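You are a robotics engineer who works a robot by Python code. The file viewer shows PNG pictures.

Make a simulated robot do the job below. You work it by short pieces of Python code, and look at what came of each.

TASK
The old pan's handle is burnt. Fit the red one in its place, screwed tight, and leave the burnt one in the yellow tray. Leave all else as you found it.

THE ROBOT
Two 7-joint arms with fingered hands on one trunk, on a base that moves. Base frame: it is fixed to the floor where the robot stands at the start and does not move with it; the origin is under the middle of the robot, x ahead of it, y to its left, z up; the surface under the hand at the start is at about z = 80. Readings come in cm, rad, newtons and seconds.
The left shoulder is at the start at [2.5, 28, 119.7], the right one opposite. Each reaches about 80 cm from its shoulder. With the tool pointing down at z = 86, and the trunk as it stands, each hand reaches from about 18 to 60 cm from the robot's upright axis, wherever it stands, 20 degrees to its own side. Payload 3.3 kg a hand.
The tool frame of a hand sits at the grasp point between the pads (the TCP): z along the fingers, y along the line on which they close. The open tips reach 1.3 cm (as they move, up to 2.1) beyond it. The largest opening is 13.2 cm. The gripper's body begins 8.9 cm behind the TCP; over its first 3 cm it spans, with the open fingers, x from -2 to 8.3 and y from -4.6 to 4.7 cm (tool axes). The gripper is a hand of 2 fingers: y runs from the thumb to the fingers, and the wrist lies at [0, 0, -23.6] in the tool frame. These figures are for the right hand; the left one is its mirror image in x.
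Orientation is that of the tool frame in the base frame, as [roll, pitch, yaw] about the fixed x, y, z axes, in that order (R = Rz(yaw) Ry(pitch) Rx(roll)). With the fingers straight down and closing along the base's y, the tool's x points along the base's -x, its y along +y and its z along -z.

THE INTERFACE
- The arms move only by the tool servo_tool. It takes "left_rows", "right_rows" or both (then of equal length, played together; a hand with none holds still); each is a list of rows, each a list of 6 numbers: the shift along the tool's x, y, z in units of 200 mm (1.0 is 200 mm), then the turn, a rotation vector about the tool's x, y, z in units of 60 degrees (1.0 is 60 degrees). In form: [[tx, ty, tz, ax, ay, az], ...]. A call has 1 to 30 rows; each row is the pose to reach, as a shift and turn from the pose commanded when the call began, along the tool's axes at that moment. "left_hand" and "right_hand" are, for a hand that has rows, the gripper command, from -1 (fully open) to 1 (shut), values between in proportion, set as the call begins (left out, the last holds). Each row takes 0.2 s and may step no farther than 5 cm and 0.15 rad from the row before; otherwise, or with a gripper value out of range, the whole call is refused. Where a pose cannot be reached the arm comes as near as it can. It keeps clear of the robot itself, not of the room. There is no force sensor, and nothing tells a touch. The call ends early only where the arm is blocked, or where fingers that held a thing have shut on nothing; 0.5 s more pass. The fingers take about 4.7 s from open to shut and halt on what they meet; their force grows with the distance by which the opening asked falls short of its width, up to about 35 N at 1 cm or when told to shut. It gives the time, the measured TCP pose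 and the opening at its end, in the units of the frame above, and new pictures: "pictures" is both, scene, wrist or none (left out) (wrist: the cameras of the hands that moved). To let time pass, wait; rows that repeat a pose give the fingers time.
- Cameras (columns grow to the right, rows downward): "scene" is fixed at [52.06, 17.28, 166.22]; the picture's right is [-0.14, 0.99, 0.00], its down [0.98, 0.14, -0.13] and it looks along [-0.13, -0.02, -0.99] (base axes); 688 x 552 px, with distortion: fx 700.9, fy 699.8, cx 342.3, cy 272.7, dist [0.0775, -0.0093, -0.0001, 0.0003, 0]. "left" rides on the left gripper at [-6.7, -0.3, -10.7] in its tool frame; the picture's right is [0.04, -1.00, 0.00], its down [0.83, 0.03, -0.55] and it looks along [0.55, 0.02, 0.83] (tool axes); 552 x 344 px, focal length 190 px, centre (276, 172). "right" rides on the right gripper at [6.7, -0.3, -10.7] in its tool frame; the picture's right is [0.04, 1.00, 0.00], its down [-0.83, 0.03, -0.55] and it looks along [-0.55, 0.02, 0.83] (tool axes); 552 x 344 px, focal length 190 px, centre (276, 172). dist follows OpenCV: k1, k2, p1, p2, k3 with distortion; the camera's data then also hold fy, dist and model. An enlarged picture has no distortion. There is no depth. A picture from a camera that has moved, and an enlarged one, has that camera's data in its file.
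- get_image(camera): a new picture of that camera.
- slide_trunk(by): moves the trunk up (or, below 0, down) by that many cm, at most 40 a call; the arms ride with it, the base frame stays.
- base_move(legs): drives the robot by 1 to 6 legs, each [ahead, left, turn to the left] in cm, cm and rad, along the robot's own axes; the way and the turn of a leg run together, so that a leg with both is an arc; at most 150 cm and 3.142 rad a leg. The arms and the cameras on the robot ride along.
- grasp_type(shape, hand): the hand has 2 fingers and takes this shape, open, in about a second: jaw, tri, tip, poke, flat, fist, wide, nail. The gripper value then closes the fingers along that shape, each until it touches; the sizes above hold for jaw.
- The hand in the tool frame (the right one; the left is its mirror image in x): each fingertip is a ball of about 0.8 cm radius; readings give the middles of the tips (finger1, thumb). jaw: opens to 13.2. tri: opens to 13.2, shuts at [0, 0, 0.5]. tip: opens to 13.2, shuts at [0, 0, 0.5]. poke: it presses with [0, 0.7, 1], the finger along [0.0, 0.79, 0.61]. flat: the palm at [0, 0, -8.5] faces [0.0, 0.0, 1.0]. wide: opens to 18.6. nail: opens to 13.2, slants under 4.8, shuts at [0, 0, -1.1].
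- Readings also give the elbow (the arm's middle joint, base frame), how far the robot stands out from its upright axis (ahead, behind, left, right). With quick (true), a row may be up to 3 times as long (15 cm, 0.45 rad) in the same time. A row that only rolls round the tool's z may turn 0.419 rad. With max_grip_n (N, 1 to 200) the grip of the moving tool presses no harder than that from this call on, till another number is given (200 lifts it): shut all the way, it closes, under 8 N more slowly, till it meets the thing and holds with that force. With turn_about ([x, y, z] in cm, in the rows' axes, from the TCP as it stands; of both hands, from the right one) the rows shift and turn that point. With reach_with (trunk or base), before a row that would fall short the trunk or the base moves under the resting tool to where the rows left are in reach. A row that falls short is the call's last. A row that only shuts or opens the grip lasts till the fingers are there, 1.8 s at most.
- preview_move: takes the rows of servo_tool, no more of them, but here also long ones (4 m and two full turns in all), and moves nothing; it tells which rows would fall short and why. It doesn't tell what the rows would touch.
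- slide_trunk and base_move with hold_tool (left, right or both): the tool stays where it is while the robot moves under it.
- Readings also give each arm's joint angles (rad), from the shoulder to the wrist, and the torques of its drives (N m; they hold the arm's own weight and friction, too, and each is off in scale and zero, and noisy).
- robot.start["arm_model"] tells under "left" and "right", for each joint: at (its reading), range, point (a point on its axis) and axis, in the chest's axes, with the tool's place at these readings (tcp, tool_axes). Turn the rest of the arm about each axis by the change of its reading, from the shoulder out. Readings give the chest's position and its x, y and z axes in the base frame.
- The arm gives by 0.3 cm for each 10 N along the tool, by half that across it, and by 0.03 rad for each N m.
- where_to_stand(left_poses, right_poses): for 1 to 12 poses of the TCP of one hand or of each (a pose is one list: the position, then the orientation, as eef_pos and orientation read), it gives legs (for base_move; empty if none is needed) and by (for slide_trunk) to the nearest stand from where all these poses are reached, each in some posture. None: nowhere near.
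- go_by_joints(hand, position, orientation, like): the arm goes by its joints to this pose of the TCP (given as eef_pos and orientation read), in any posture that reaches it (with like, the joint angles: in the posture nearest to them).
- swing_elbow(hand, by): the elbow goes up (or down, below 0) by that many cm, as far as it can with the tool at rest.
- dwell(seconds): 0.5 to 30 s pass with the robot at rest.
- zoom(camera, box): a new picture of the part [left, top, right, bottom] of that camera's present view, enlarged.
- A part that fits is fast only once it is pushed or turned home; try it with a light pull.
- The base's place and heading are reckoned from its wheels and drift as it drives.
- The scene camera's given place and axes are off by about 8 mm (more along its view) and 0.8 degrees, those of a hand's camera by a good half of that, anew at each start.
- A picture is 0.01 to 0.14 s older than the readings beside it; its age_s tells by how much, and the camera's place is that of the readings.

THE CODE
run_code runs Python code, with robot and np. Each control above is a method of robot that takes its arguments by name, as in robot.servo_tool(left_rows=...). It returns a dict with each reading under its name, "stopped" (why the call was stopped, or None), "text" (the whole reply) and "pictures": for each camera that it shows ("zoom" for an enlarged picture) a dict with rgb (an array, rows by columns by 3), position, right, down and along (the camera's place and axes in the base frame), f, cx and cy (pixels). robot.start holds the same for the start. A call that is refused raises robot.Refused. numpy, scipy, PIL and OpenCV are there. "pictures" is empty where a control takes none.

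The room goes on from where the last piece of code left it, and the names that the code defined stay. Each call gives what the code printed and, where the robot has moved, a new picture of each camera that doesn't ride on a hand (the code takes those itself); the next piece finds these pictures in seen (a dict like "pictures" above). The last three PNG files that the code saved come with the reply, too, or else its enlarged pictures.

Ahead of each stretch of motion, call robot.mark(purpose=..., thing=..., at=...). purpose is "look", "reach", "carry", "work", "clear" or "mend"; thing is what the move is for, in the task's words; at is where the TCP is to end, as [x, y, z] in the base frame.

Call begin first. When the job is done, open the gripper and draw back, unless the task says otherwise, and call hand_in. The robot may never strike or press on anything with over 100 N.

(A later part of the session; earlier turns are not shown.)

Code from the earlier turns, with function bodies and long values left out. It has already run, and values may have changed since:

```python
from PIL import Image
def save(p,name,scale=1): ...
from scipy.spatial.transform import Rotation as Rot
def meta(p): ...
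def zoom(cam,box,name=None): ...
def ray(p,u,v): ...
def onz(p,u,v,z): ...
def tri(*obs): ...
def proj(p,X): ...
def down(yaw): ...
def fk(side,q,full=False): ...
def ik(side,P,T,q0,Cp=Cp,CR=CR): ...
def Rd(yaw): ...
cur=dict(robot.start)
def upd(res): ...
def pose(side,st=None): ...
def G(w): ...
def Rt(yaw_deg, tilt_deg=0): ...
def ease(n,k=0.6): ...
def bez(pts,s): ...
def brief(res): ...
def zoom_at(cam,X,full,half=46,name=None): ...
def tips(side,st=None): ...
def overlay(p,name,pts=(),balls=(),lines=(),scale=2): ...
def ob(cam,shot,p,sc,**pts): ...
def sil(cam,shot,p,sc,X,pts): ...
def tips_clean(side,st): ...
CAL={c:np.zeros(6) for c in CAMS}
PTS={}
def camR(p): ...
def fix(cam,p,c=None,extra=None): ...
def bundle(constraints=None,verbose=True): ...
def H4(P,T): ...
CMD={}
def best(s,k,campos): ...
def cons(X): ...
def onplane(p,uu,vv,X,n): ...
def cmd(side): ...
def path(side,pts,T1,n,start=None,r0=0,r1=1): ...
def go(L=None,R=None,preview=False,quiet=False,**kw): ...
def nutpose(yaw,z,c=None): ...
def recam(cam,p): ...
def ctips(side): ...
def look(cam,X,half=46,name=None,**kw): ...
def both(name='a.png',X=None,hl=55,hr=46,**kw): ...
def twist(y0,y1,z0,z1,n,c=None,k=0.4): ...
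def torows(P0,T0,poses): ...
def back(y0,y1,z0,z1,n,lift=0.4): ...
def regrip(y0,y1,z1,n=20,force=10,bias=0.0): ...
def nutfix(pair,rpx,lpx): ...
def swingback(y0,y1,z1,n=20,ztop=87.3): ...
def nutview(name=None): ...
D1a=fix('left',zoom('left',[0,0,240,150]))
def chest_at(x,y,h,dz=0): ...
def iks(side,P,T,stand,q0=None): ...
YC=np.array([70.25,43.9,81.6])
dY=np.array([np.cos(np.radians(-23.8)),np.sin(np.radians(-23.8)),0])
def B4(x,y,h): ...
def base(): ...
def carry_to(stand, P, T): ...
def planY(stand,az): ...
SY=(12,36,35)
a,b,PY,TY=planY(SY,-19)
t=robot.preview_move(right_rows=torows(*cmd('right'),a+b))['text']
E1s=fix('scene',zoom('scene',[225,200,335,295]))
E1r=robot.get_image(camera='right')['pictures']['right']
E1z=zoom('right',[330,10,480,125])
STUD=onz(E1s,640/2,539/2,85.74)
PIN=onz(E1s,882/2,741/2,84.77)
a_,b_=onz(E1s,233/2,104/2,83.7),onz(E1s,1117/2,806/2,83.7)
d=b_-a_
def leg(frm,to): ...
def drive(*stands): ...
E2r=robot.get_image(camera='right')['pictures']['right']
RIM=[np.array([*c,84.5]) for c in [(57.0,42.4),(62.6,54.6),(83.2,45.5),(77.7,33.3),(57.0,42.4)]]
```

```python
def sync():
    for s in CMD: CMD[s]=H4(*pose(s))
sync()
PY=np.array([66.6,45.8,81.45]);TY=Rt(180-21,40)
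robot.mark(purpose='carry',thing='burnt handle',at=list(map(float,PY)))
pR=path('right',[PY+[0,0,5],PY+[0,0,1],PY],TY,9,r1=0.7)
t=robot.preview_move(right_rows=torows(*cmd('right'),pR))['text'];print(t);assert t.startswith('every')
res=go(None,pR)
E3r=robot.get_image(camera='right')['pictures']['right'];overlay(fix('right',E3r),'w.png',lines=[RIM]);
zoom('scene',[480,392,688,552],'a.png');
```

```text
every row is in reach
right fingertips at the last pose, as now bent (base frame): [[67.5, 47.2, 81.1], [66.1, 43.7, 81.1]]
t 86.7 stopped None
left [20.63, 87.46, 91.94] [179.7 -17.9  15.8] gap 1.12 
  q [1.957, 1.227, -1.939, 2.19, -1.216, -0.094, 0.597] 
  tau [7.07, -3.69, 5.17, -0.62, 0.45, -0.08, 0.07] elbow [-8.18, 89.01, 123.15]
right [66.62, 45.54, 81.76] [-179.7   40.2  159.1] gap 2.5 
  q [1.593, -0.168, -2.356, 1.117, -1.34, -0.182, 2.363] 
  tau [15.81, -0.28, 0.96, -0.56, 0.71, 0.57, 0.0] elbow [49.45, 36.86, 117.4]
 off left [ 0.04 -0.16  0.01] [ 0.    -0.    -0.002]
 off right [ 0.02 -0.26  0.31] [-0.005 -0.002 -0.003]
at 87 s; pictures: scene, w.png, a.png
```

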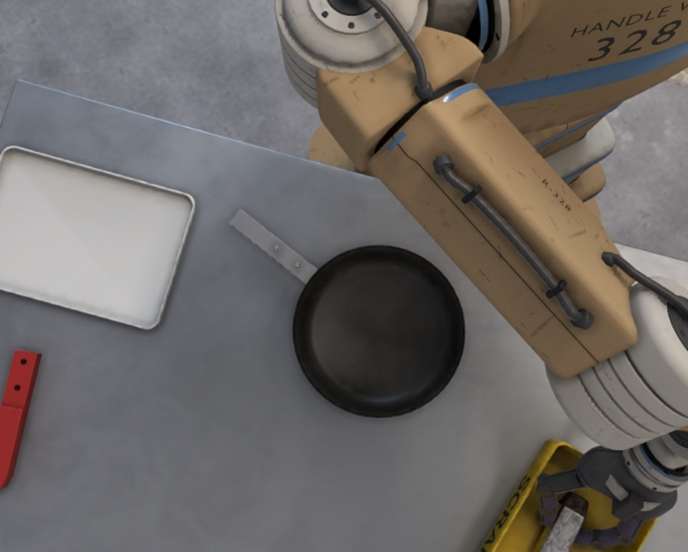

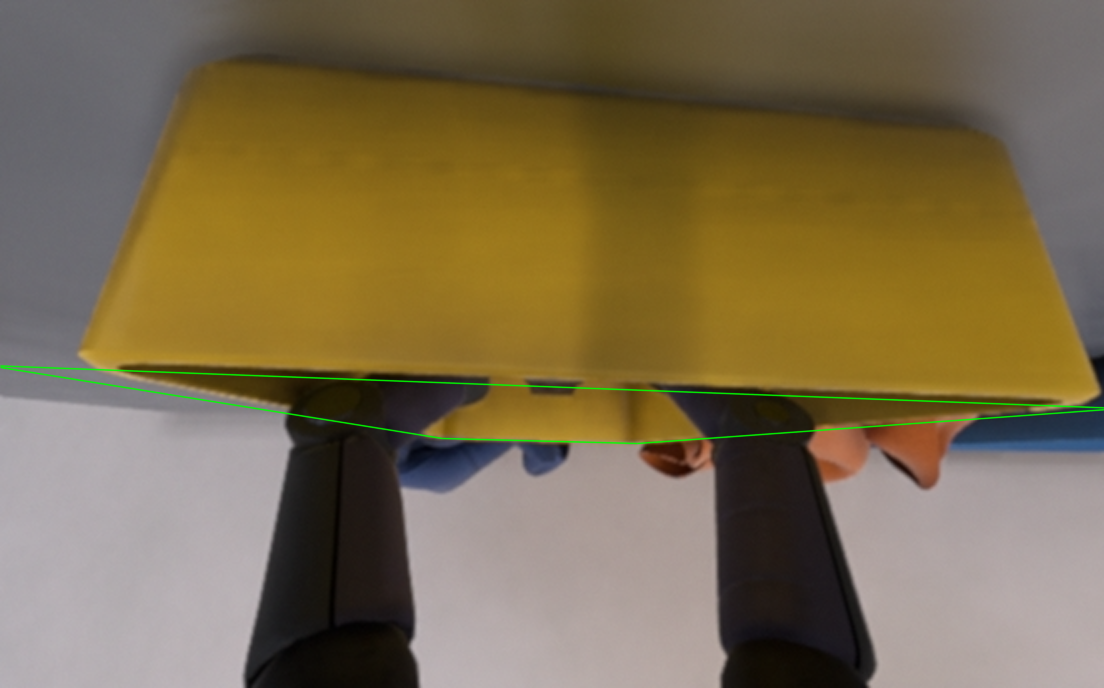

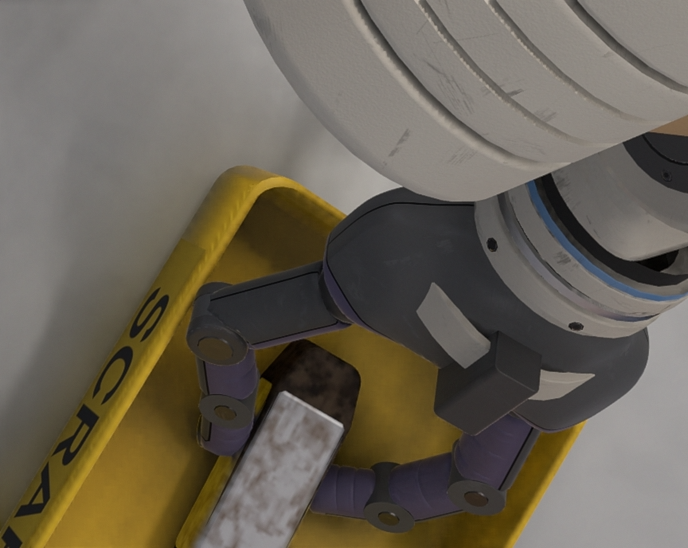

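```python
ob('right','r3',E1z,2,r1=(421,239),r2=(511,350),rA=(286,253),rB=(486,109),rC=(470,31))
import io,contextlib
with contextlib.redirect_stdout(io.StringIO()): bundle(cons)
for k in ['r1','r2','rA','rB','rC','N']: print(k,PTS[k])
print(CAL)
dR=PTS['r2']-PTS['r1'];dR[2]=0;dR/=np.linalg.norm(dR);azR=np.degrees(np.arctan2(dR[1],dR[0]))
pz=fix('right',E1z);a_,b_=onz(pz,286/2,253/2,PTS['rA'][2]),onz(pz,628/2,632/2,PTS['rA'][2]+0.25);print(azR,np.degrees(np.arctan2(*(b_-a_)[1::-1])),b_)
TILT=25;TRed=Rt(azR,TILT)
PRed=PTS['r2']+8.2*dR;PRed[2]=81.2;PRed-=0.5*TRed[:,2]
SR=(12.5,4.5,40)
P1,T1=carry_to((SR[0],SR[1],np.radians(SR[2])),PRed+[0,0,6],TRed)
y1=Rot.from_matrix(T1).as_euler('xyz',degrees=True)[2]+360;print(P1,y1)
P,T=cmd('right');P=P+[0,0,0.25]
pR=[(P+[0,0,z],T) for z in (0.8,2.6,5.2)];P0=pR[-1][0]
for s in ease(17,0.45): pR.append((bez([P0,P0+[-2,-4,10],P1+[-3,12,6],P1],s),Rt(159+(y1-159)*s,40+(TILT-40)*min(1,2*s))))
t=robot.preview_move(right_rows=torows(*cmd('right'),pR+[(P1-[0,0,6],T1),(P1-[-1.5,0,6],T1)]))['text'];print(t)
```

```text
r1 [ 57.469 -18.864  81.189]
r2 [ 60.515 -18.943  81.204]
rA [ 56.277 -20.131  81.087]
rB [ 56.275 -17.544  81.183]
rC [ 56.329 -17.527  79.809]
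N [40.467  8.567 85.982]
{'scene': array([ 0.315,  0.306,  1.242, -0.004,  0.003, -0.006]), 'left': array([ 0.24 , -0.331, -0.371,  0.002, -0.004, -0.008]), 'right': array([-0.172, -0.196,  0.247, -0.005, -0.008,  0.013])}
-1.4826859408099147 -2.020191790443657 [ 70.626 -20.684  81.337]
[66.466  7.603 87.653] 353.983401577788
every row is in reach
right fingertips at the last pose, as now bent (base frame): [[67.6, 5.7, 81.2], [68.0, 9.5, 81.2]]
at 87 s; pictures: scene
```

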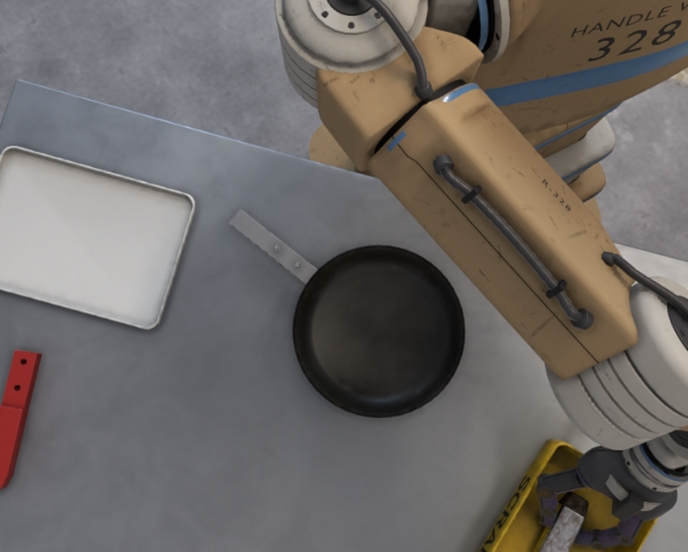

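```python
robot.mark(purpose='clear',thing='burnt handle',at=list(map(float,P0)))
P,T=cmd('right')
res=go(None,[(P+[0,0,0.25],T)],right_hand=G(4.6),quiet=True);print(cur['right_finger_gap'])
assert cur['right_finger_gap']>3.1
robot.mark(purpose='reach',thing='red handle',at=list(map(float,PRed)))
res=go(None,pR,quick=True)
zoom('scene',[480,392,688,552],'a.png');
El=robot.get_image(camera='left')['pictures']['left'];Er=robot.get_image(camera='right')['pictures']['right']
save({'rgb':np.vstack([Er['rgb'],El['rgb']])},'w.png',2)
```

```text
3.26
t 92.5 stopped None
left [20.75, 87.41, 92.01] [179.7 -17.9  15.8] gap 1.1 
  q [1.96, 1.23, -1.937, 2.19, -1.22, -0.091, 0.593] 
  tau [7.46, -3.47, 5.01, -0.44, 0.44, -0.18, 0.04] elbow [-8.23, 88.79, 122.93]
right [66.45, 7.37, 87.49] [-179.7   25.3   -5.8] gap 4.67 
  q [1.864, 0.956, -2.566, 0.925, -1.452, 0.838, -2.66] 
  tau [15.74, -4.5, 0.75, -1.68, -0.33, 0.41, 0.05] elbow [58.53, 6.86, 122.13]
 off left [ 0.16 -0.21  0.08] [ 0.    -0.001 -0.001]
 off right [-0.016 -0.233 -0.163] [0.005 0.004 0.002]
at 93 s; pictures: scene, a.png, w.png
```

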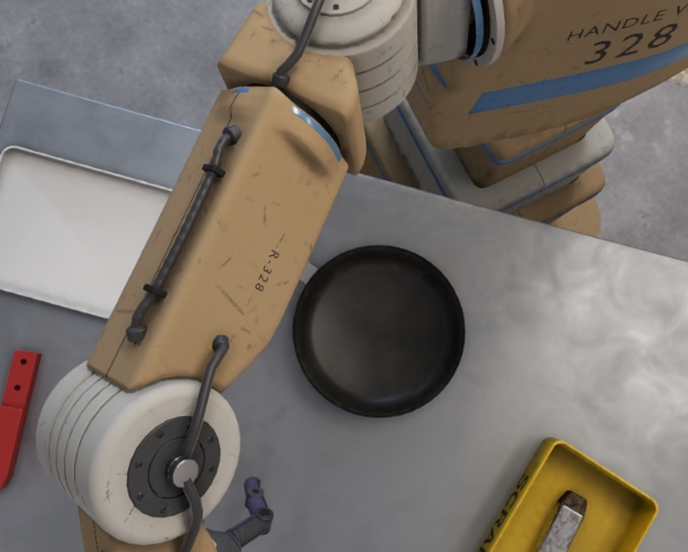

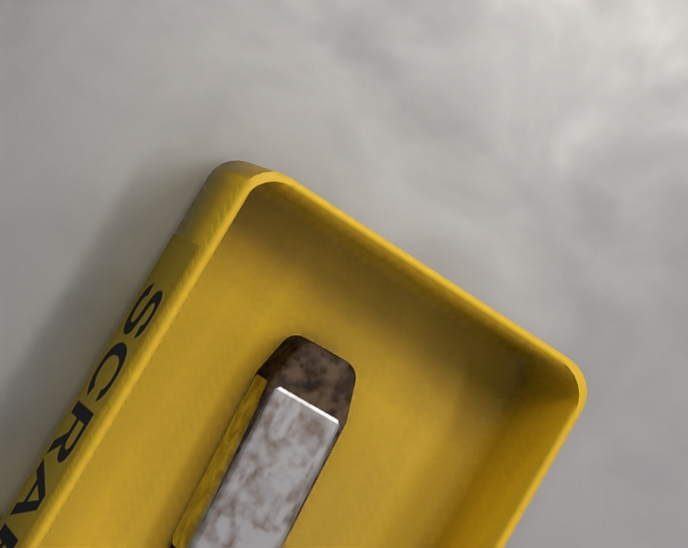

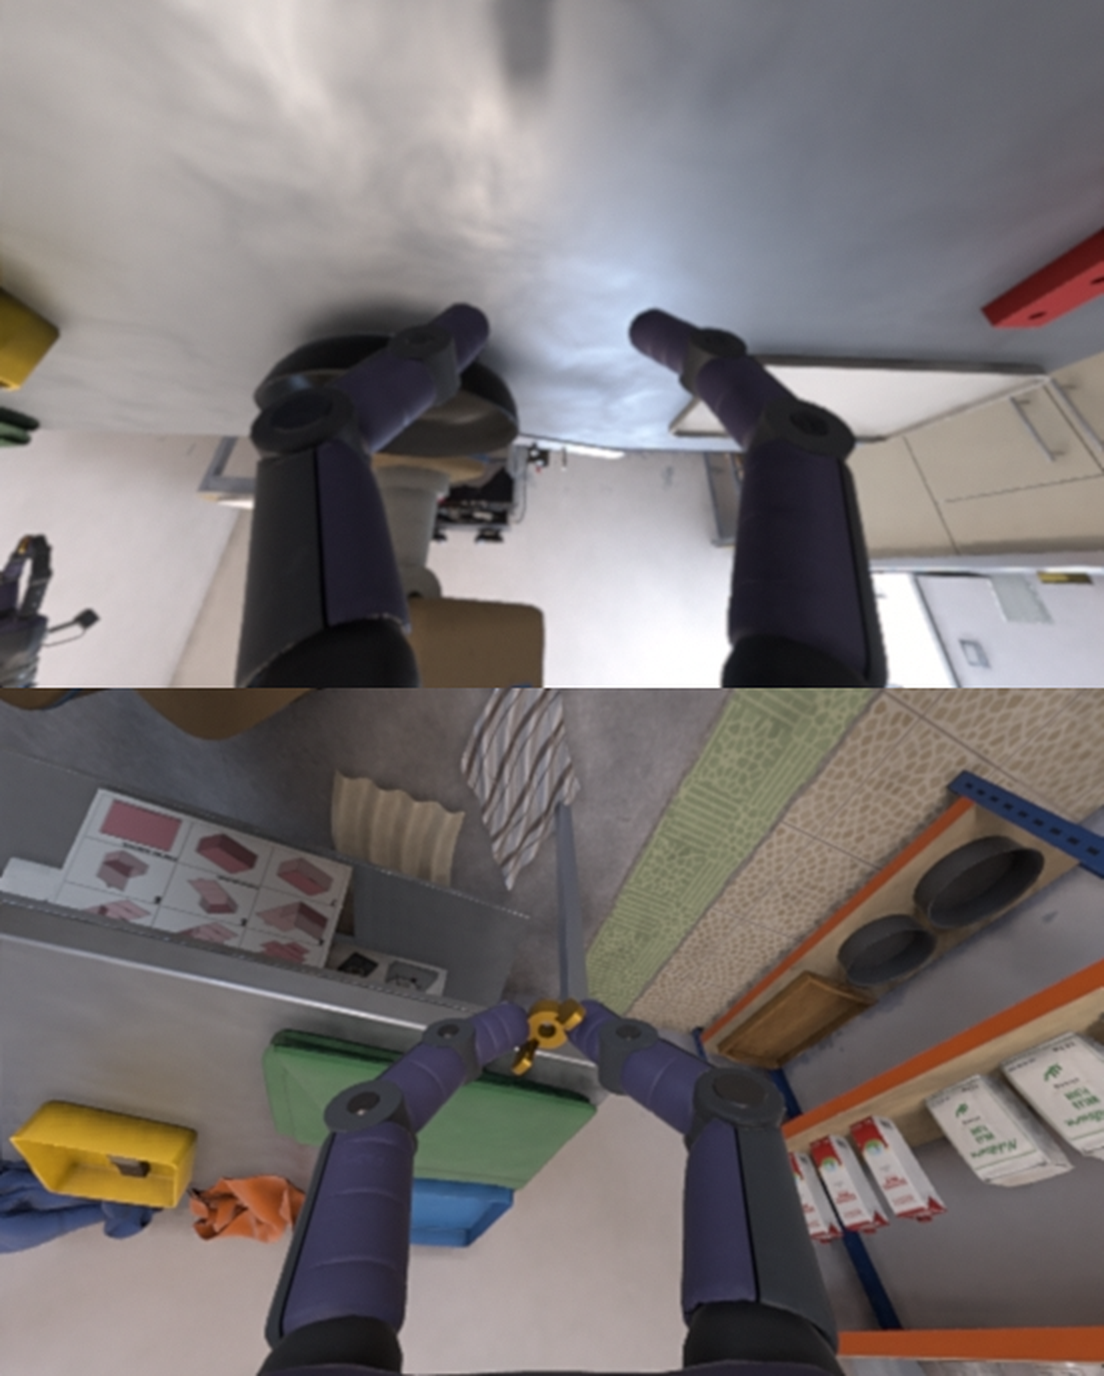

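```python
Ef=fix('left',El)
n_=np.array([np.cos(np.radians(-7.5)),np.sin(np.radians(-7.5)),0])
for z in (10,20,30,40,50,60):
    A,B=onz(Ef,0,(757-688)/2,z),onz(Ef,530/2,(917-688)/2,z)
    print(z,A,B,'setback',((A-[26.5,0,0])@n_).round(1),((B-[26.5,0,0])@n_).round(1))
print('leg foot',onz(Ef,562/2,(803-688)/2,0),'base corner',onz(Ef,215/2,(740-688)/2,20))
overlay(zoom('left',[0,0,320,200]),'a.png');overlay(zoom('left',[200,70,340,160]),'b.png');
for z in (0,20,40): print('seen free at first',z,((onz(D1a,680/2,245/2,z)-[26.5,0,0])@n_).round(1),((onz(D1a,1100/2,103/2,z)-[26.5,0,0])@n_).round(1))
```

```text
10 [ 61.013 -16.023  10.   ] [72.403 93.859 10.   ] setback 36.3 33.3
20 [55.445 -4.789 20.   ] [65.572 92.906 20.   ] setback 29.3 26.6
30 [49.877  6.445 30.   ] [58.741 91.953 30.   ] setback 22.3 20.0
40 [44.309 17.679 40.   ] [51.91 91.   40.  ] setback 15.3 13.3
50 [38.742 28.913 50.   ] [45.079 90.047 50.   ] setback 8.4 6.7
60 [33.174 40.147 60.   ] [38.248 89.095 60.   ] setback 1.4 0.0
leg foot [46.152 96.181  0.   ] base corner [43.634 33.387 20.   ]
seen free at first 0 14.1 14.3
seen free at first 20 10.4 10.6
seen free at first 40 6.8 6.9
at 93 s; pictures: a.png, b.png
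```

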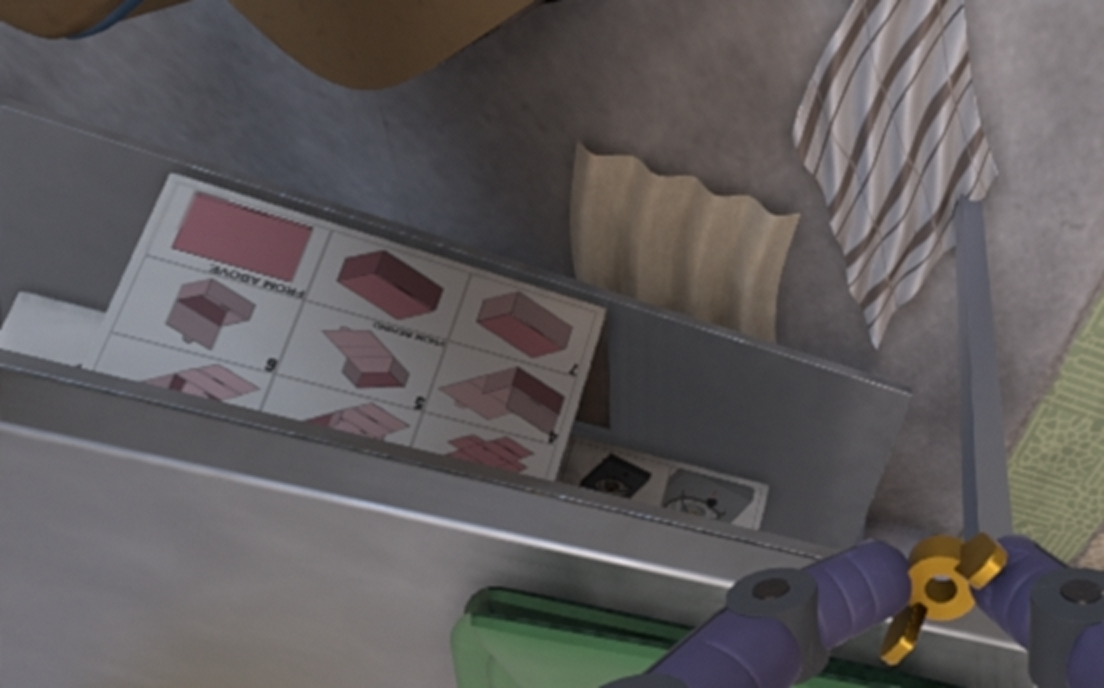

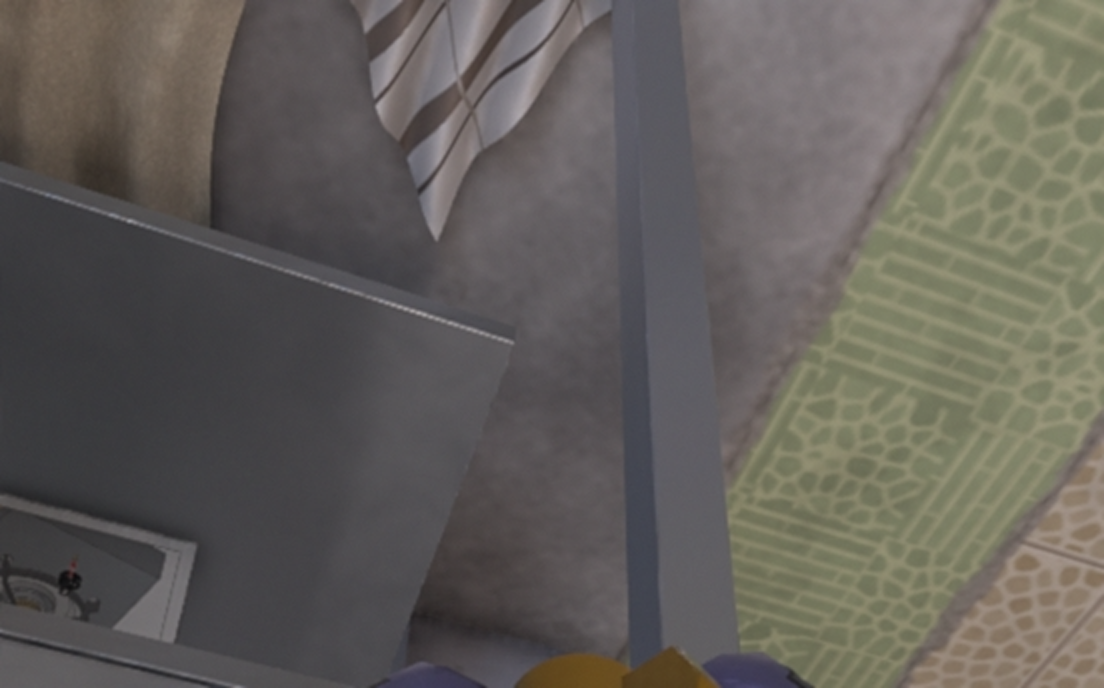

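```python
res=drive(SR);sync()
F1r=robot.get_image(camera='right')['pictures']['right']
RP=[PTS[k] for k in ['r1','r2','rA','rB','rC']]
overlay(fix('right',F1r),'w.png',pts=RP)
F1z=look('right',PTS['r2']+5*dR,half=80,name='a.png',pts=RP)
```

```text
[[-18.743911471877073, -24.893030382177948, 0.0791317007977318]]
t 95.1 stopped None
left [17.46, 56.31, 92.04] [179.7 -17.8  20.3] gap 1.1 
  q [1.96, 1.23, -1.937, 2.192, -1.22, -0.091, 0.595] 
  tau [7.76, -2.72, 5.09, -0.58, 0.47, -0.16, -0.01] elbow [-11.43, 55.49, 123.09]
right [69.34, -19.67, 87.43] [-179.7   25.4   -1.2] gap 4.67 
  q [1.864, 0.958, -2.566, 0.927, -1.452, 0.838, -2.658] 
  tau [15.56, -4.52, 0.89, -1.76, -0.34, 0.42, -0.02] elbow [61.3, -21.19, 122.01]
[12.81, 4.68, 0.705]
 off left [ 0.645 -0.878  0.11 ] [-0.     0.001 -0.009]
 off right [-0.055 -1.077 -0.223] [ 0.004  0.007 -0.004]
at 95 s; pictures: scene, w.png, a.png
```

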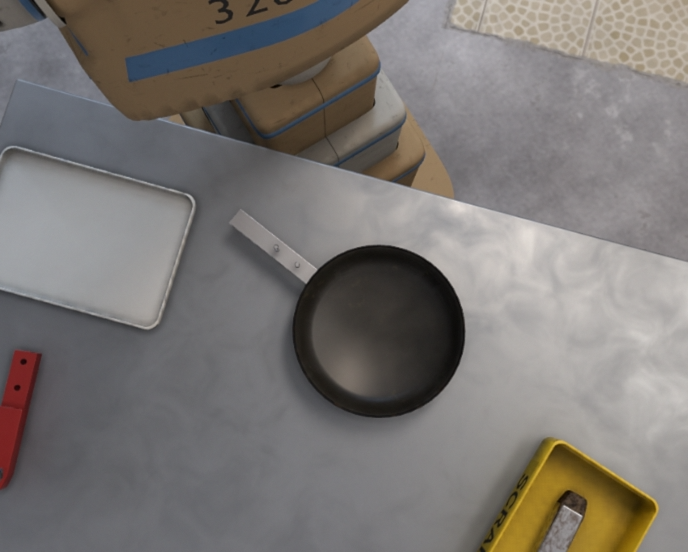

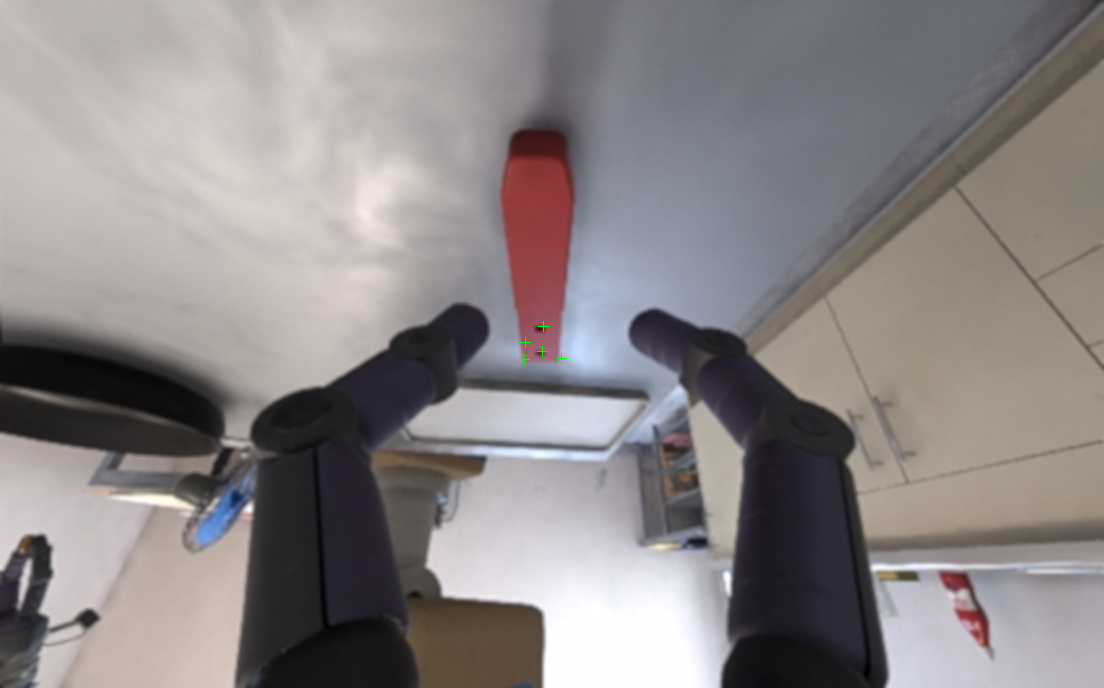

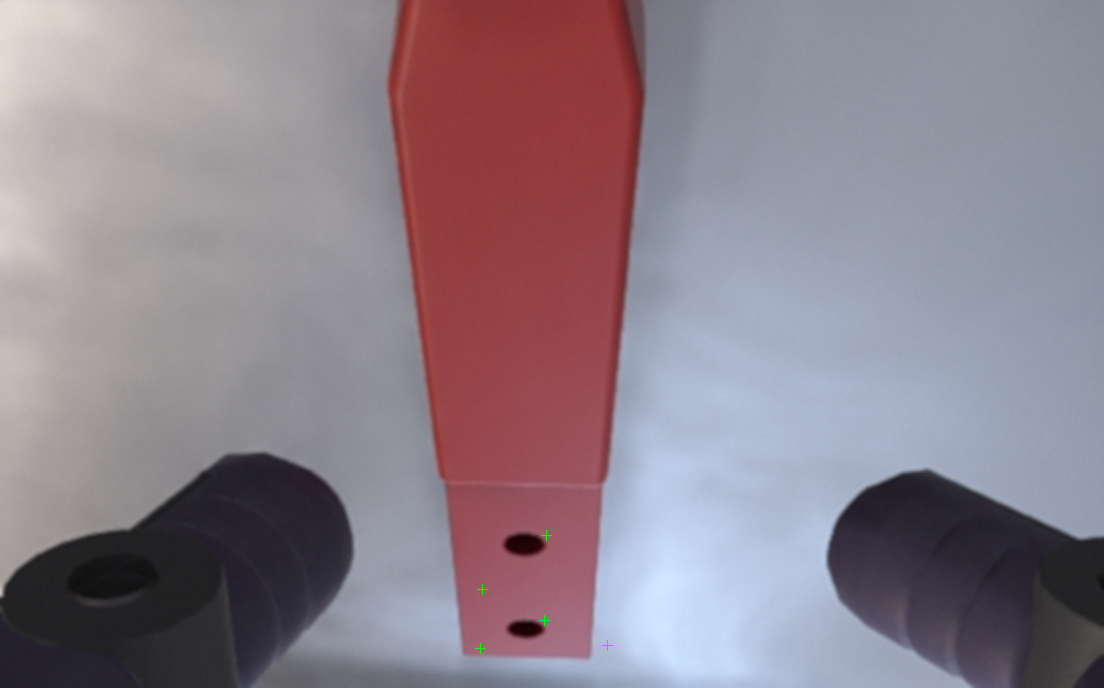

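```python
zt=81.25
h2,h1=onz(F1z,524/2,544/2,zt),onz(F1z,526/2,629/2,zt)
eA,eB=onz(F1z,463/2,655/2,zt),onz(F1z,591/2,658/2,zt)
sA,sB=onz(F1z,439/2,472/2,zt+0.15),onz(F1z,608/2,476/2,zt+0.15)
kA,kB=onz(F1z,388/2,88/2,zt+0.15),onz(F1z,643/2,95/2,zt+0.15)
print(h1,h2,np.linalg.norm(h1-h2),'\n',(eA+eB)/2,np.linalg.norm(eA-eB),(sA+sB)/2,np.linalg.norm(sA-sB),(kA+kB)/2,np.linalg.norm(kA-kB))
dR=(kA+kB)/2-h1;dR[2]=0;dR/=np.linalg.norm(dR);azR=np.degrees(np.arctan2(dR[1],dR[0]));print(azR,((kA+kB)/2-h2)@dR)
TRed=Rt(azR,TILT);PRed=h2+8.1*dR;PRed[2]=81.12;PRed=PRed-0.5*TRed[:,2]+0.05*TRed[:,1];print(PRed)
pR=path('right',[PRed+[0,0,3],PRed],TRed,7,r1=0.7)
print(robot.preview_move(right_rows=torows(*cmd('right'),pR))['text'])
```

```text
[ 57.21  -18.513  81.25 ] [ 60.294 -18.558  81.25 ] 3.084508470109446 
 [ 56.056 -18.504  81.25 ] 2.6298417872408884 [ 62.604 -18.618  81.4  ] 2.737688508117659 [ 69.966 -18.732  81.4  ] 2.9014613382514765
-0.9846481959044663 9.673551897657052
[ 68.603 -18.75   81.573]
every row is in reach
right fingertips at the last pose, as now bent (base frame): [[68.4, -21.8, 81.2], [68.6, -15.5, 81.3]]
at 95 s; pictures: scene
```

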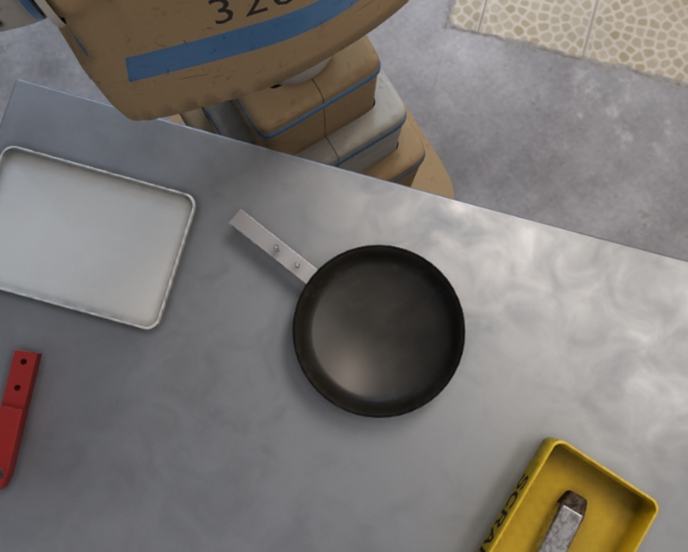

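```python
PRed=PRed+[0.25,0,0.2]
robot.mark(purpose='reach',thing='red handle',at=list(map(float,PRed)))
pR=path('right',[PRed+[0,0,3],PRed],TRed,6,r1=0.7)
res=go(None,pR,right_hand=G(3.7))
F2z=look('right',h2+6*dR,half=75,name='a.png',pts=[h1,h2,eA,eB,kA,kB],balls=ctips('right'))
F2s=fix('scene',zoom('scene',[0,400,110,500]));overlay(F2s,'b.png',balls=ctips('right'),scale=1);
```

```text
t 97.3 stopped None
left [17.57, 56.56, 91.89] [179.7 -17.8  20.4] gap 1.1 
  q [1.96, 1.23, -1.937, 2.19, -1.22, -0.091, 0.593] 
  tau [7.25, -3.23, 5.28, -0.37, 0.47, -0.19, 0.03] elbow [-11.43, 55.49, 123.09]
right [68.87, -18.48, 81.7] [-179.7   25.    -1.2] gap 3.7 
  q [1.679, 0.962, -2.454, 0.934, -1.285, 0.787, -2.531] 
  tau [15.75, -2.45, 0.57, -1.82, -0.35, 0.47, -0.03] elbow [61.8, -20.65, 118.77]
 off left [ 0.11  0.25 -0.15] [ 0.    -0.     0.002]
 off right [ 0.017  0.27  -0.073] [ 0.004 -0.    -0.006]
at 97 s; pictures: scene, a.png, b.png
```

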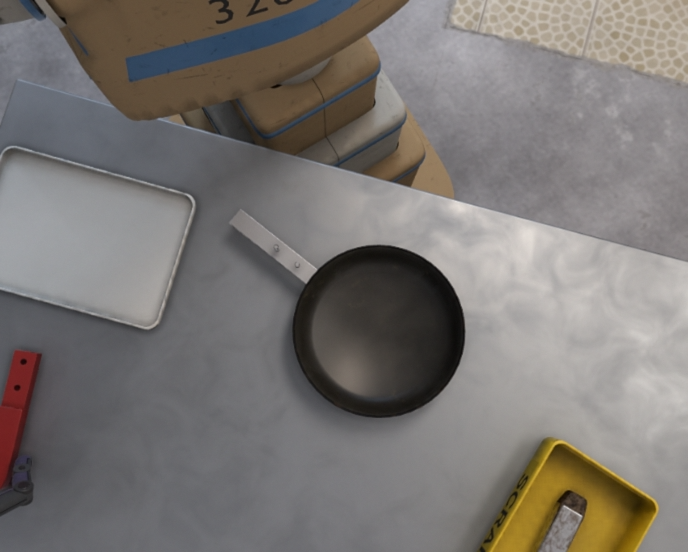

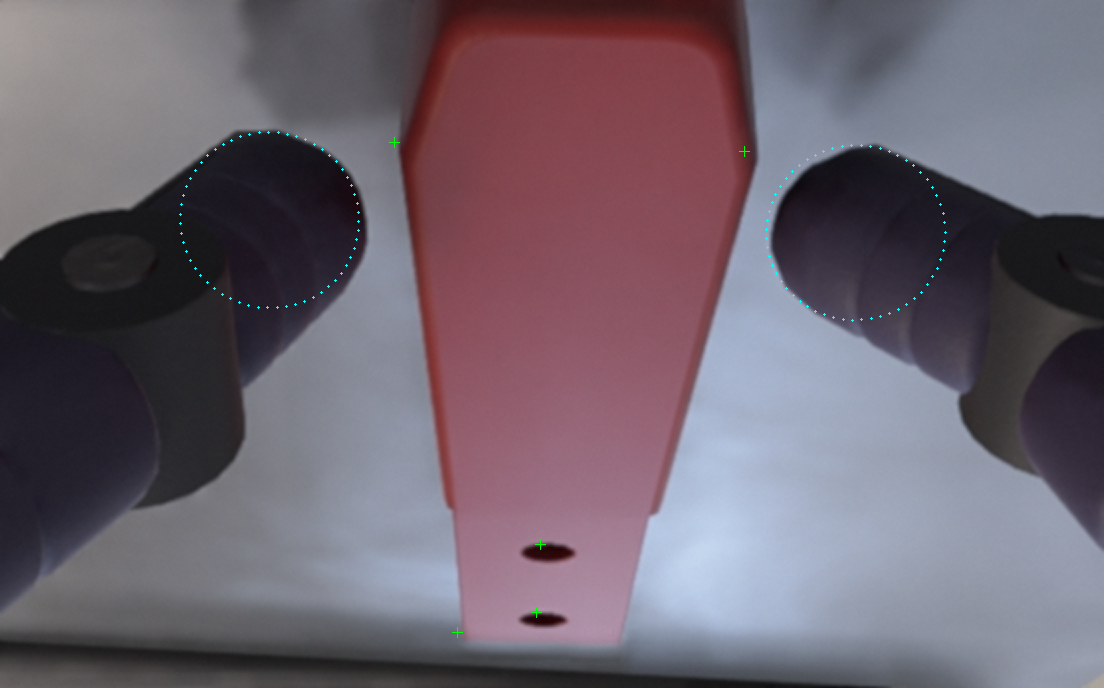

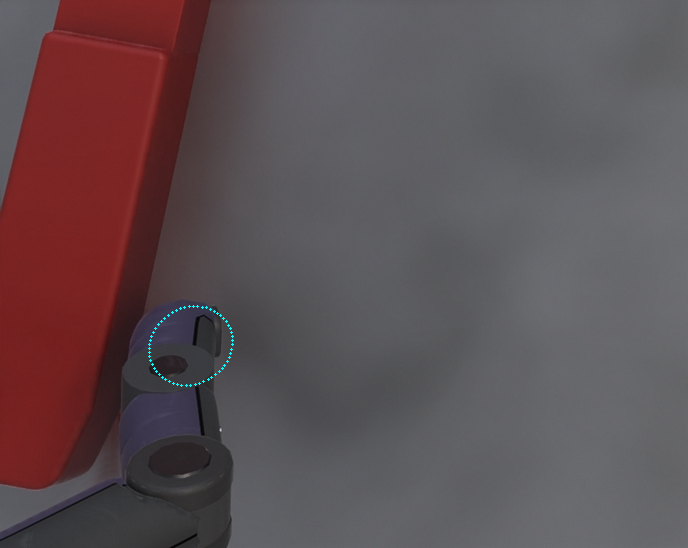

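```python
for nm,a,b in [('h2',(524,544),(548,552)),('h1',(526,629),(543,620)),('eA',(463,655),(465,641)),('eB',(591,658),(620,645)),('kA',(388,88),(400,150)),('kB',(643,95),(757,160))]:
    print(nm,tri((F1z,a[0]/2,a[1]/2),(F2z,b[0]/2,b[1]/2)))
print(ctips('right'))
for zt in (81.2,81.35,81.5):
    print(zt,np.linalg.norm(onz(F2z,548/2,552/2,zt)-onz(F2z,543/2,620/2,zt)),np.linalg.norm(onz(F2z,465/2,641/2,zt)-onz(F2z,620/2,645/2,zt)))
```

```text
h2 (array([ 60.776, -18.625,  81.551]), [0.05, 0.05])
h1 (array([ 57.806, -18.584,  81.574]), [0.05, 0.05])
eA (array([ 56.799, -17.314,  81.621]), [0.06, 0.06])
eB (array([ 56.814, -19.849,  81.657]), [0.04, 0.04])
kA (array([ 70.16 , -17.336,  81.605]), [0.02, 0.02])
kB (array([ 70.19 , -20.201,  81.697]), [0.04, 0.04])
[array([ 68.597, -21.376,  81.32 ]), array([ 68.688, -16.037,  81.32 ])]
81.2 3.193235956304224 2.6847225138871527
81.35 3.126454391172365 2.628575716758632
81.5 3.059672826040499 2.5724289196300973
at 97 s; pictures: none, as the robot has not moved
```

```python
P,T=cmd('right')
res=go(None,[(P+0.07*T[:,1]+[0,0,-0.03],T)],right_hand=1)
HBOX=[206,125,346,212]
def handview(name=None,**kw):
    p=zoom('right',HBOX);p=fix('right',recam('right',p));p['im']=overlay(p,name,**kw);p['cmd']=cmd('right');return p
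HV0=handview('a.png')
HB2=[230,160,322,217]
def holeview(name=None,**kw):
    p=zoom('right',HB2);p=fix('right',recam('right',p));p['im']=overlay(p,name,**kw);p['cmd']=cmd('right');return p
HW0=holeview('b.png')
```

```text
t 98.7 stopped None
left [17.58, 56.56, 91.89] [179.7 -17.8  20.3] gap 1.1 
  q [1.96, 1.23, -1.937, 2.19, -1.22, -0.091, 0.593] 
  tau [7.46, -3.04, 5.08, -0.4, 0.46, -0.17, 0.03] elbow [-11.43, 55.49, 123.09]
right [68.85, -18.8, 81.74] [-179.7   25.    -1.1] gap 2.56 
  q [1.682, 0.965, -2.454, 0.939, -1.286, 0.784, -2.532] 
  tau [15.45, -1.65, 0.92, -1.59, -0.36, 0.46, 0.01] elbow [61.67, -20.47, 118.86]
 off left [ 0.12  0.25 -0.15] [0. 0. 0.]
 off right [-0.002  0.02  -0.003] [ 0.004 -0.    -0.005]
at 99 s; pictures: scene, a.png, b.png
```

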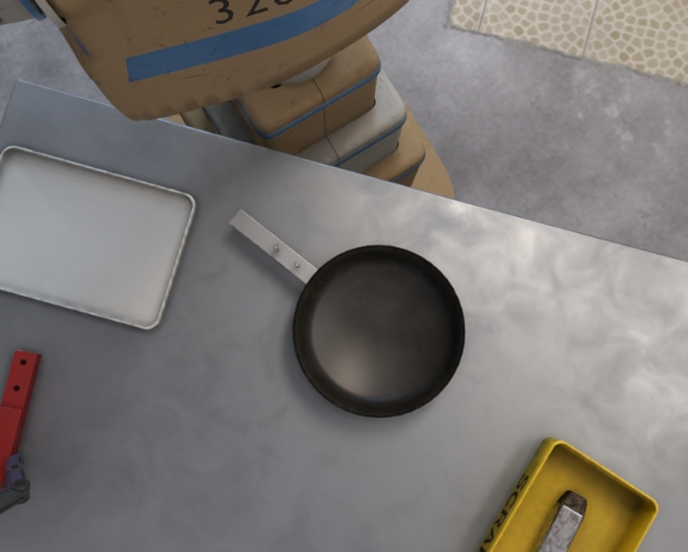

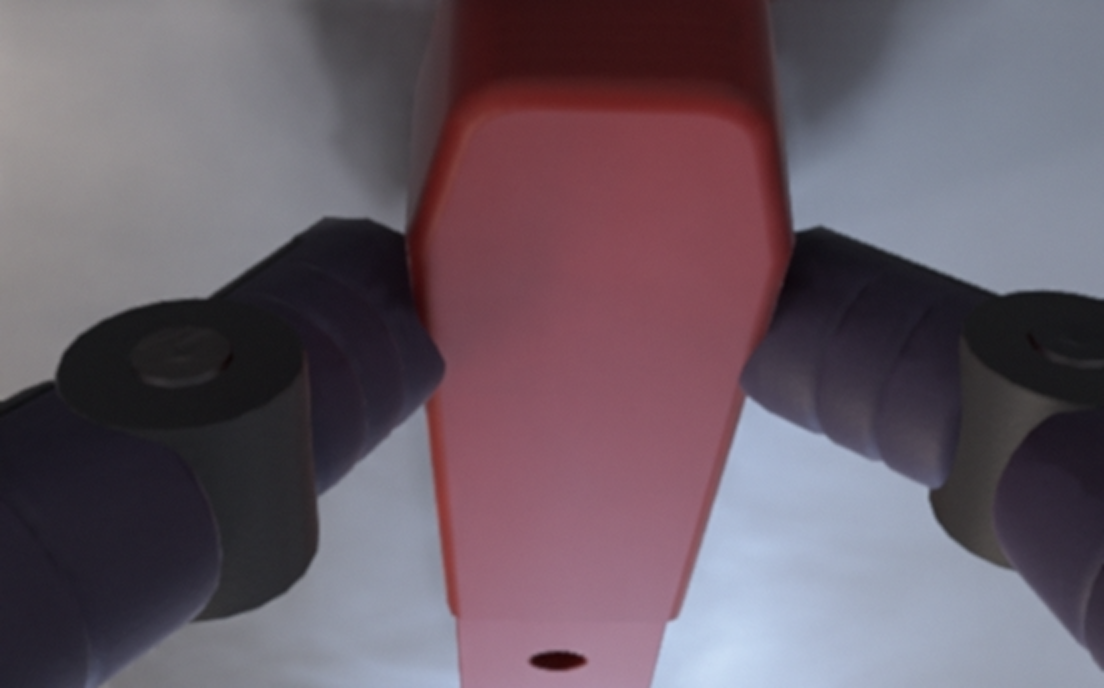

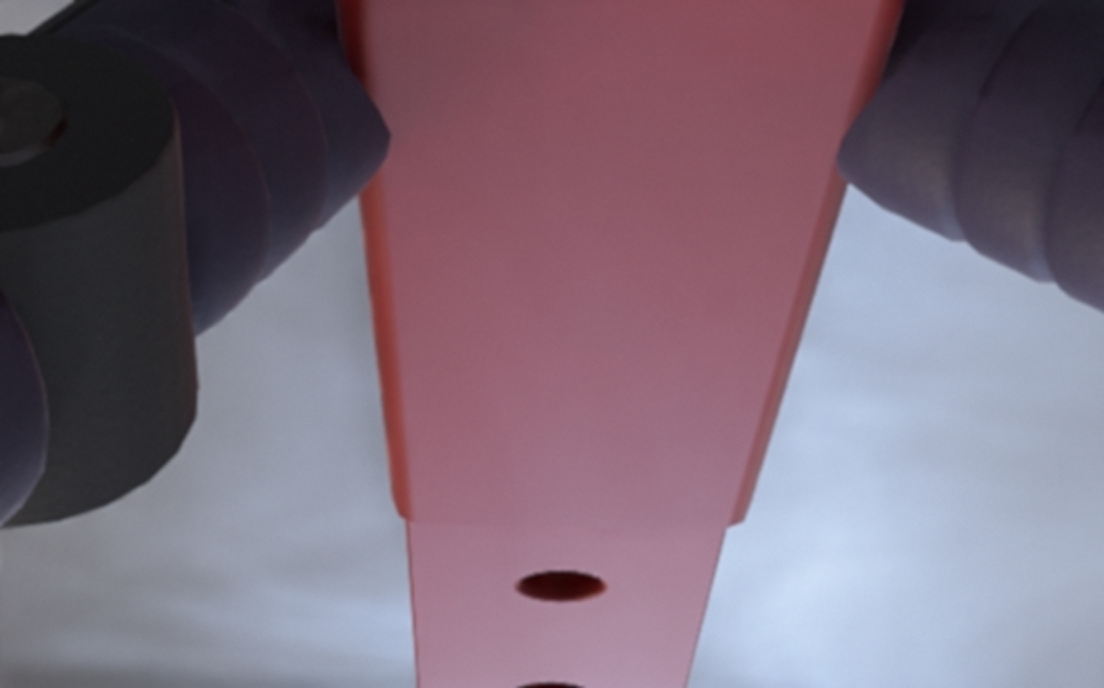

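```python
HB2=[230,188,322,245]
HW0=holeview()
SF=(-0.5,0.5,0)
# clearance of the base to the table leg along the arc
frm=cur['robot x, y, heading'];lg=leg(frm,(SF[0],SF[1],0));x,y,h=frm;cl=[]
for i in range(50):
    x+=(np.cos(h+lg[2]/100)*lg[0]-np.sin(h+lg[2]/100)*lg[1])/50;y+=(np.sin(h+lg[2]/100)*lg[0]+np.cos(h+lg[2]/100)*lg[1])/50;h+=lg[2]/50
    q=np.linalg.inv(B4(x,y,h))@[29.5,-25,0,1];cl.append(np.linalg.norm(np.maximum(np.abs(q[:2])-19,0))-6.5)
print(x,y,h,min(cl))
AZ=60.0;u=-np.array([np.cos(np.radians(AZ)),np.sin(np.radians(AZ)),0]);w=np.array([-u[1],u[0],0])
TF=Rt(180+AZ,TILT);PF=STUD+8.1*u;PF[2]=89.3
P1,T1=carry_to((SF[0],SF[1],0),PF,TF);print(P1)
P,T=cmd('right')
pR=path('right',[P+[0,0,9],P+[-5,10,10],P1+[16,-12,2],P1],T1,20,r0=0.05)
t=robot.preview_move(right_rows=torows(*cmd('right'),pR+[(P1-[0,0,4],T1)]))['text'];print(t);assert t.startswith('every')
robot.mark(purpose='carry',thing='red handle',at=[float(PF[0]),float(PF[1]),85.3])
res=go(None,pR)
HW1=holeview()
Image.fromarray(np.vstack([HW0['im'],HW1['im']])).save('a.png')
```

```text
-0.5001102573518437 0.4999651252102761 -1.0755285551056204e-16 4.50217872966847
[40.211 29.316 89.3  ]
every row is in reach
right fingertips at the last pose, as now bent (base frame): [[38.3, 29.2, 84.9], [42.1, 29.8, 85.0]]
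t 103.8 stopped None
left [17.43, 56.59, 91.92] [179.6 -17.9  20.6] gap 1.1 
  q [1.963, 1.229, -1.936, 2.194, -1.223, -0.089, 0.6] 
  tau [7.46, -3.53, 5.16, -0.51, 0.42, -0.19, 0.06] elbow [-11.56, 55.61, 123.14]
right [40.35, 29.51, 89.4] [-179.8   25.   -79.2] gap 2.56 
  q [1.681, 0.15, -1.759, 1.873, -1.028, -0.244, 0.625] 
  tau [17.8, 0.1, 4.06, 0.26, 0.73, -0.1, -0.01] elbow [56.22, 2.67, 121.57]
 off left [-0.03  0.28 -0.12] [-0.    -0.002  0.005]
 off right [0.139 0.194 0.1  ] [ 0.    -0.003  0.005]
at 104 s; pictures: scene, a.png
```

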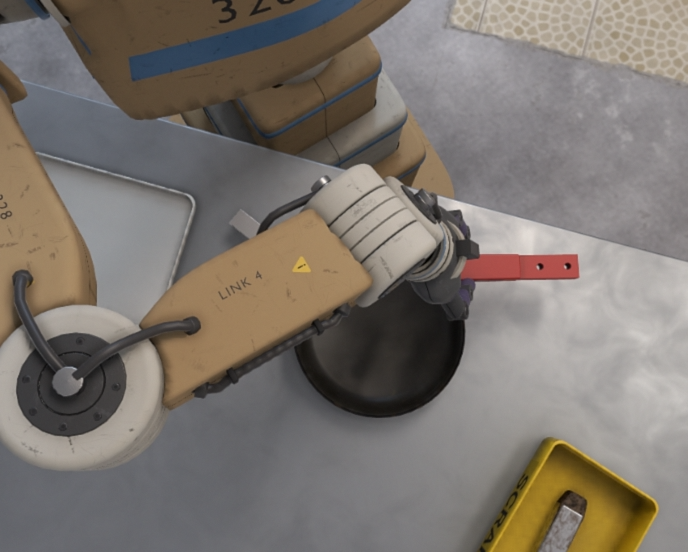

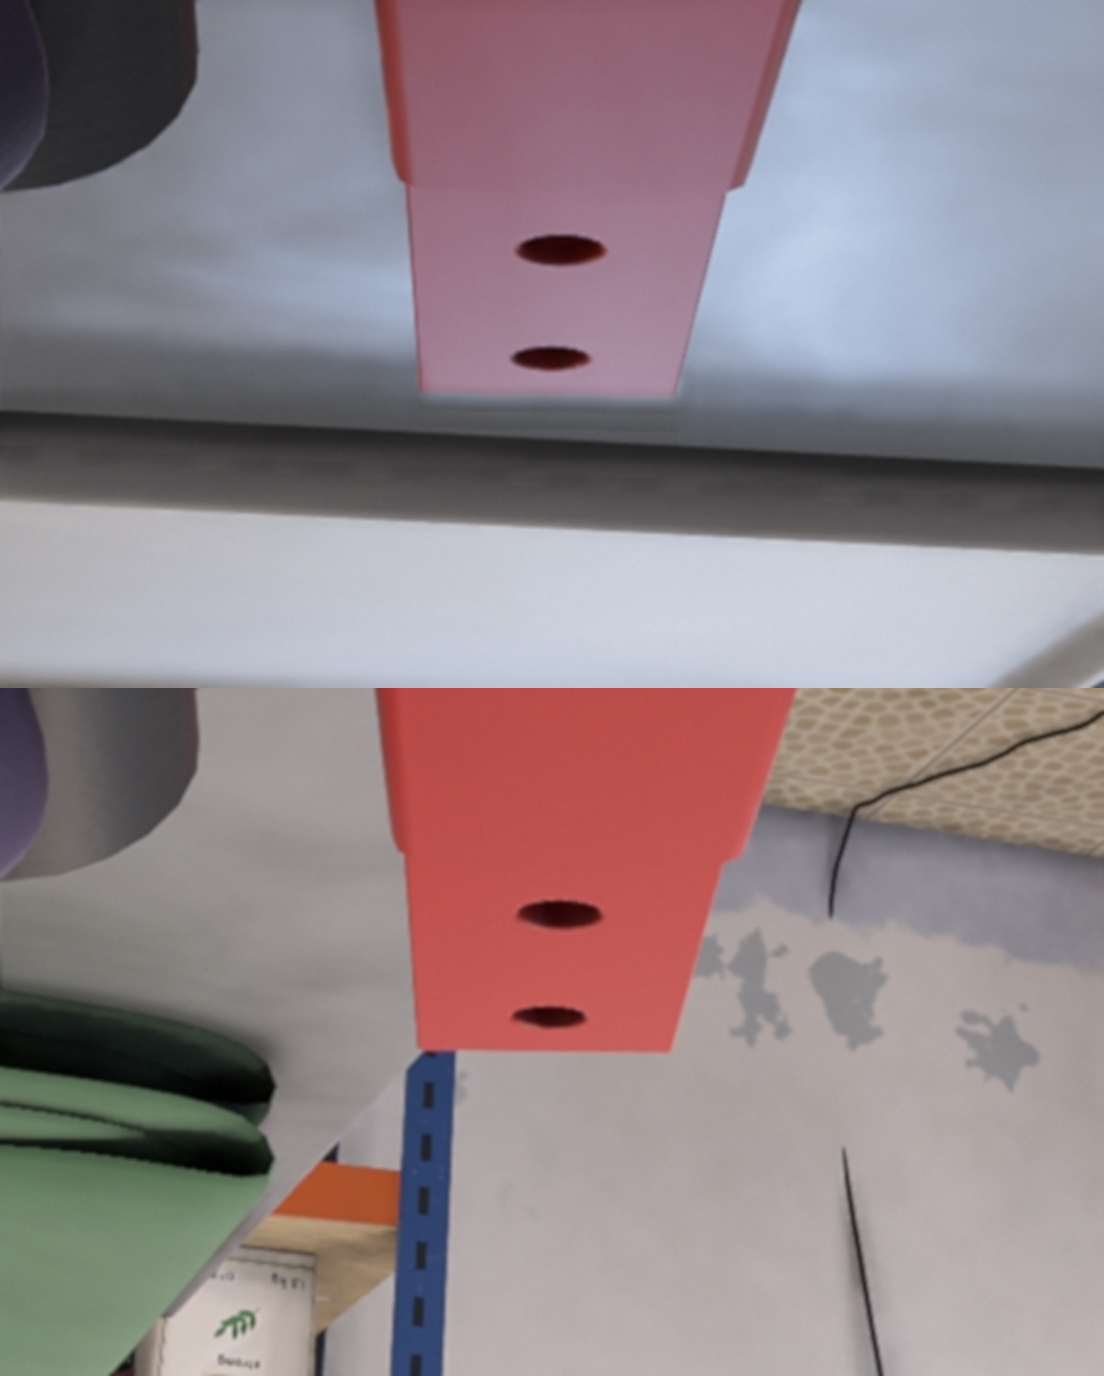

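```python
res=drive(SF);sync()
HW2=holeview();NV3=nutview()
Image.fromarray(np.vstack([HW2['im'],NV3['im']])).save('a.png')
SBOX=[225,200,335,295]
G1s=fix('scene',zoom('scene',SBOX));overlay(G1s,'b.png')
G1l=look('left',STUD+[0,0,0.5],half=55,name='c.png',pts=[STUD,PIN])
```

```text
[[-14.238120020303736, 0.6576097080782345, -0.705]]
t 106.3 stopped None
left [36.28, 37.24, 91.91] [179.6 -17.9 -19.4] gap 1.11 
  q [1.963, 1.23, -1.936, 2.196, -1.223, -0.089, 0.6] 
  tau [7.67, -3.02, 5.2, -0.34, 0.42, -0.17, 0.03] elbow [13.68, 54.86, 123.0]
right [36.52, 1.74, 89.36] [-179.8   25.  -119.2] gap 2.56 
  q [1.679, 0.15, -1.761, 1.874, -1.03, -0.246, 0.625] 
  tau [19.05, 0.34, 4.28, 0.32, 0.61, -0.14, 0.0] elbow [31.34, -28.91, 121.4]
[-0.62, 0.23, 0.007]
 off left [ 0.175  0.466 -0.13 ] [-0.002 -0.002  0.005]
 off right [0.333 0.269 0.06 ] [-0.002 -0.003  0.006]
at 106 s; pictures: scene, a.png, b.png, c.png
```

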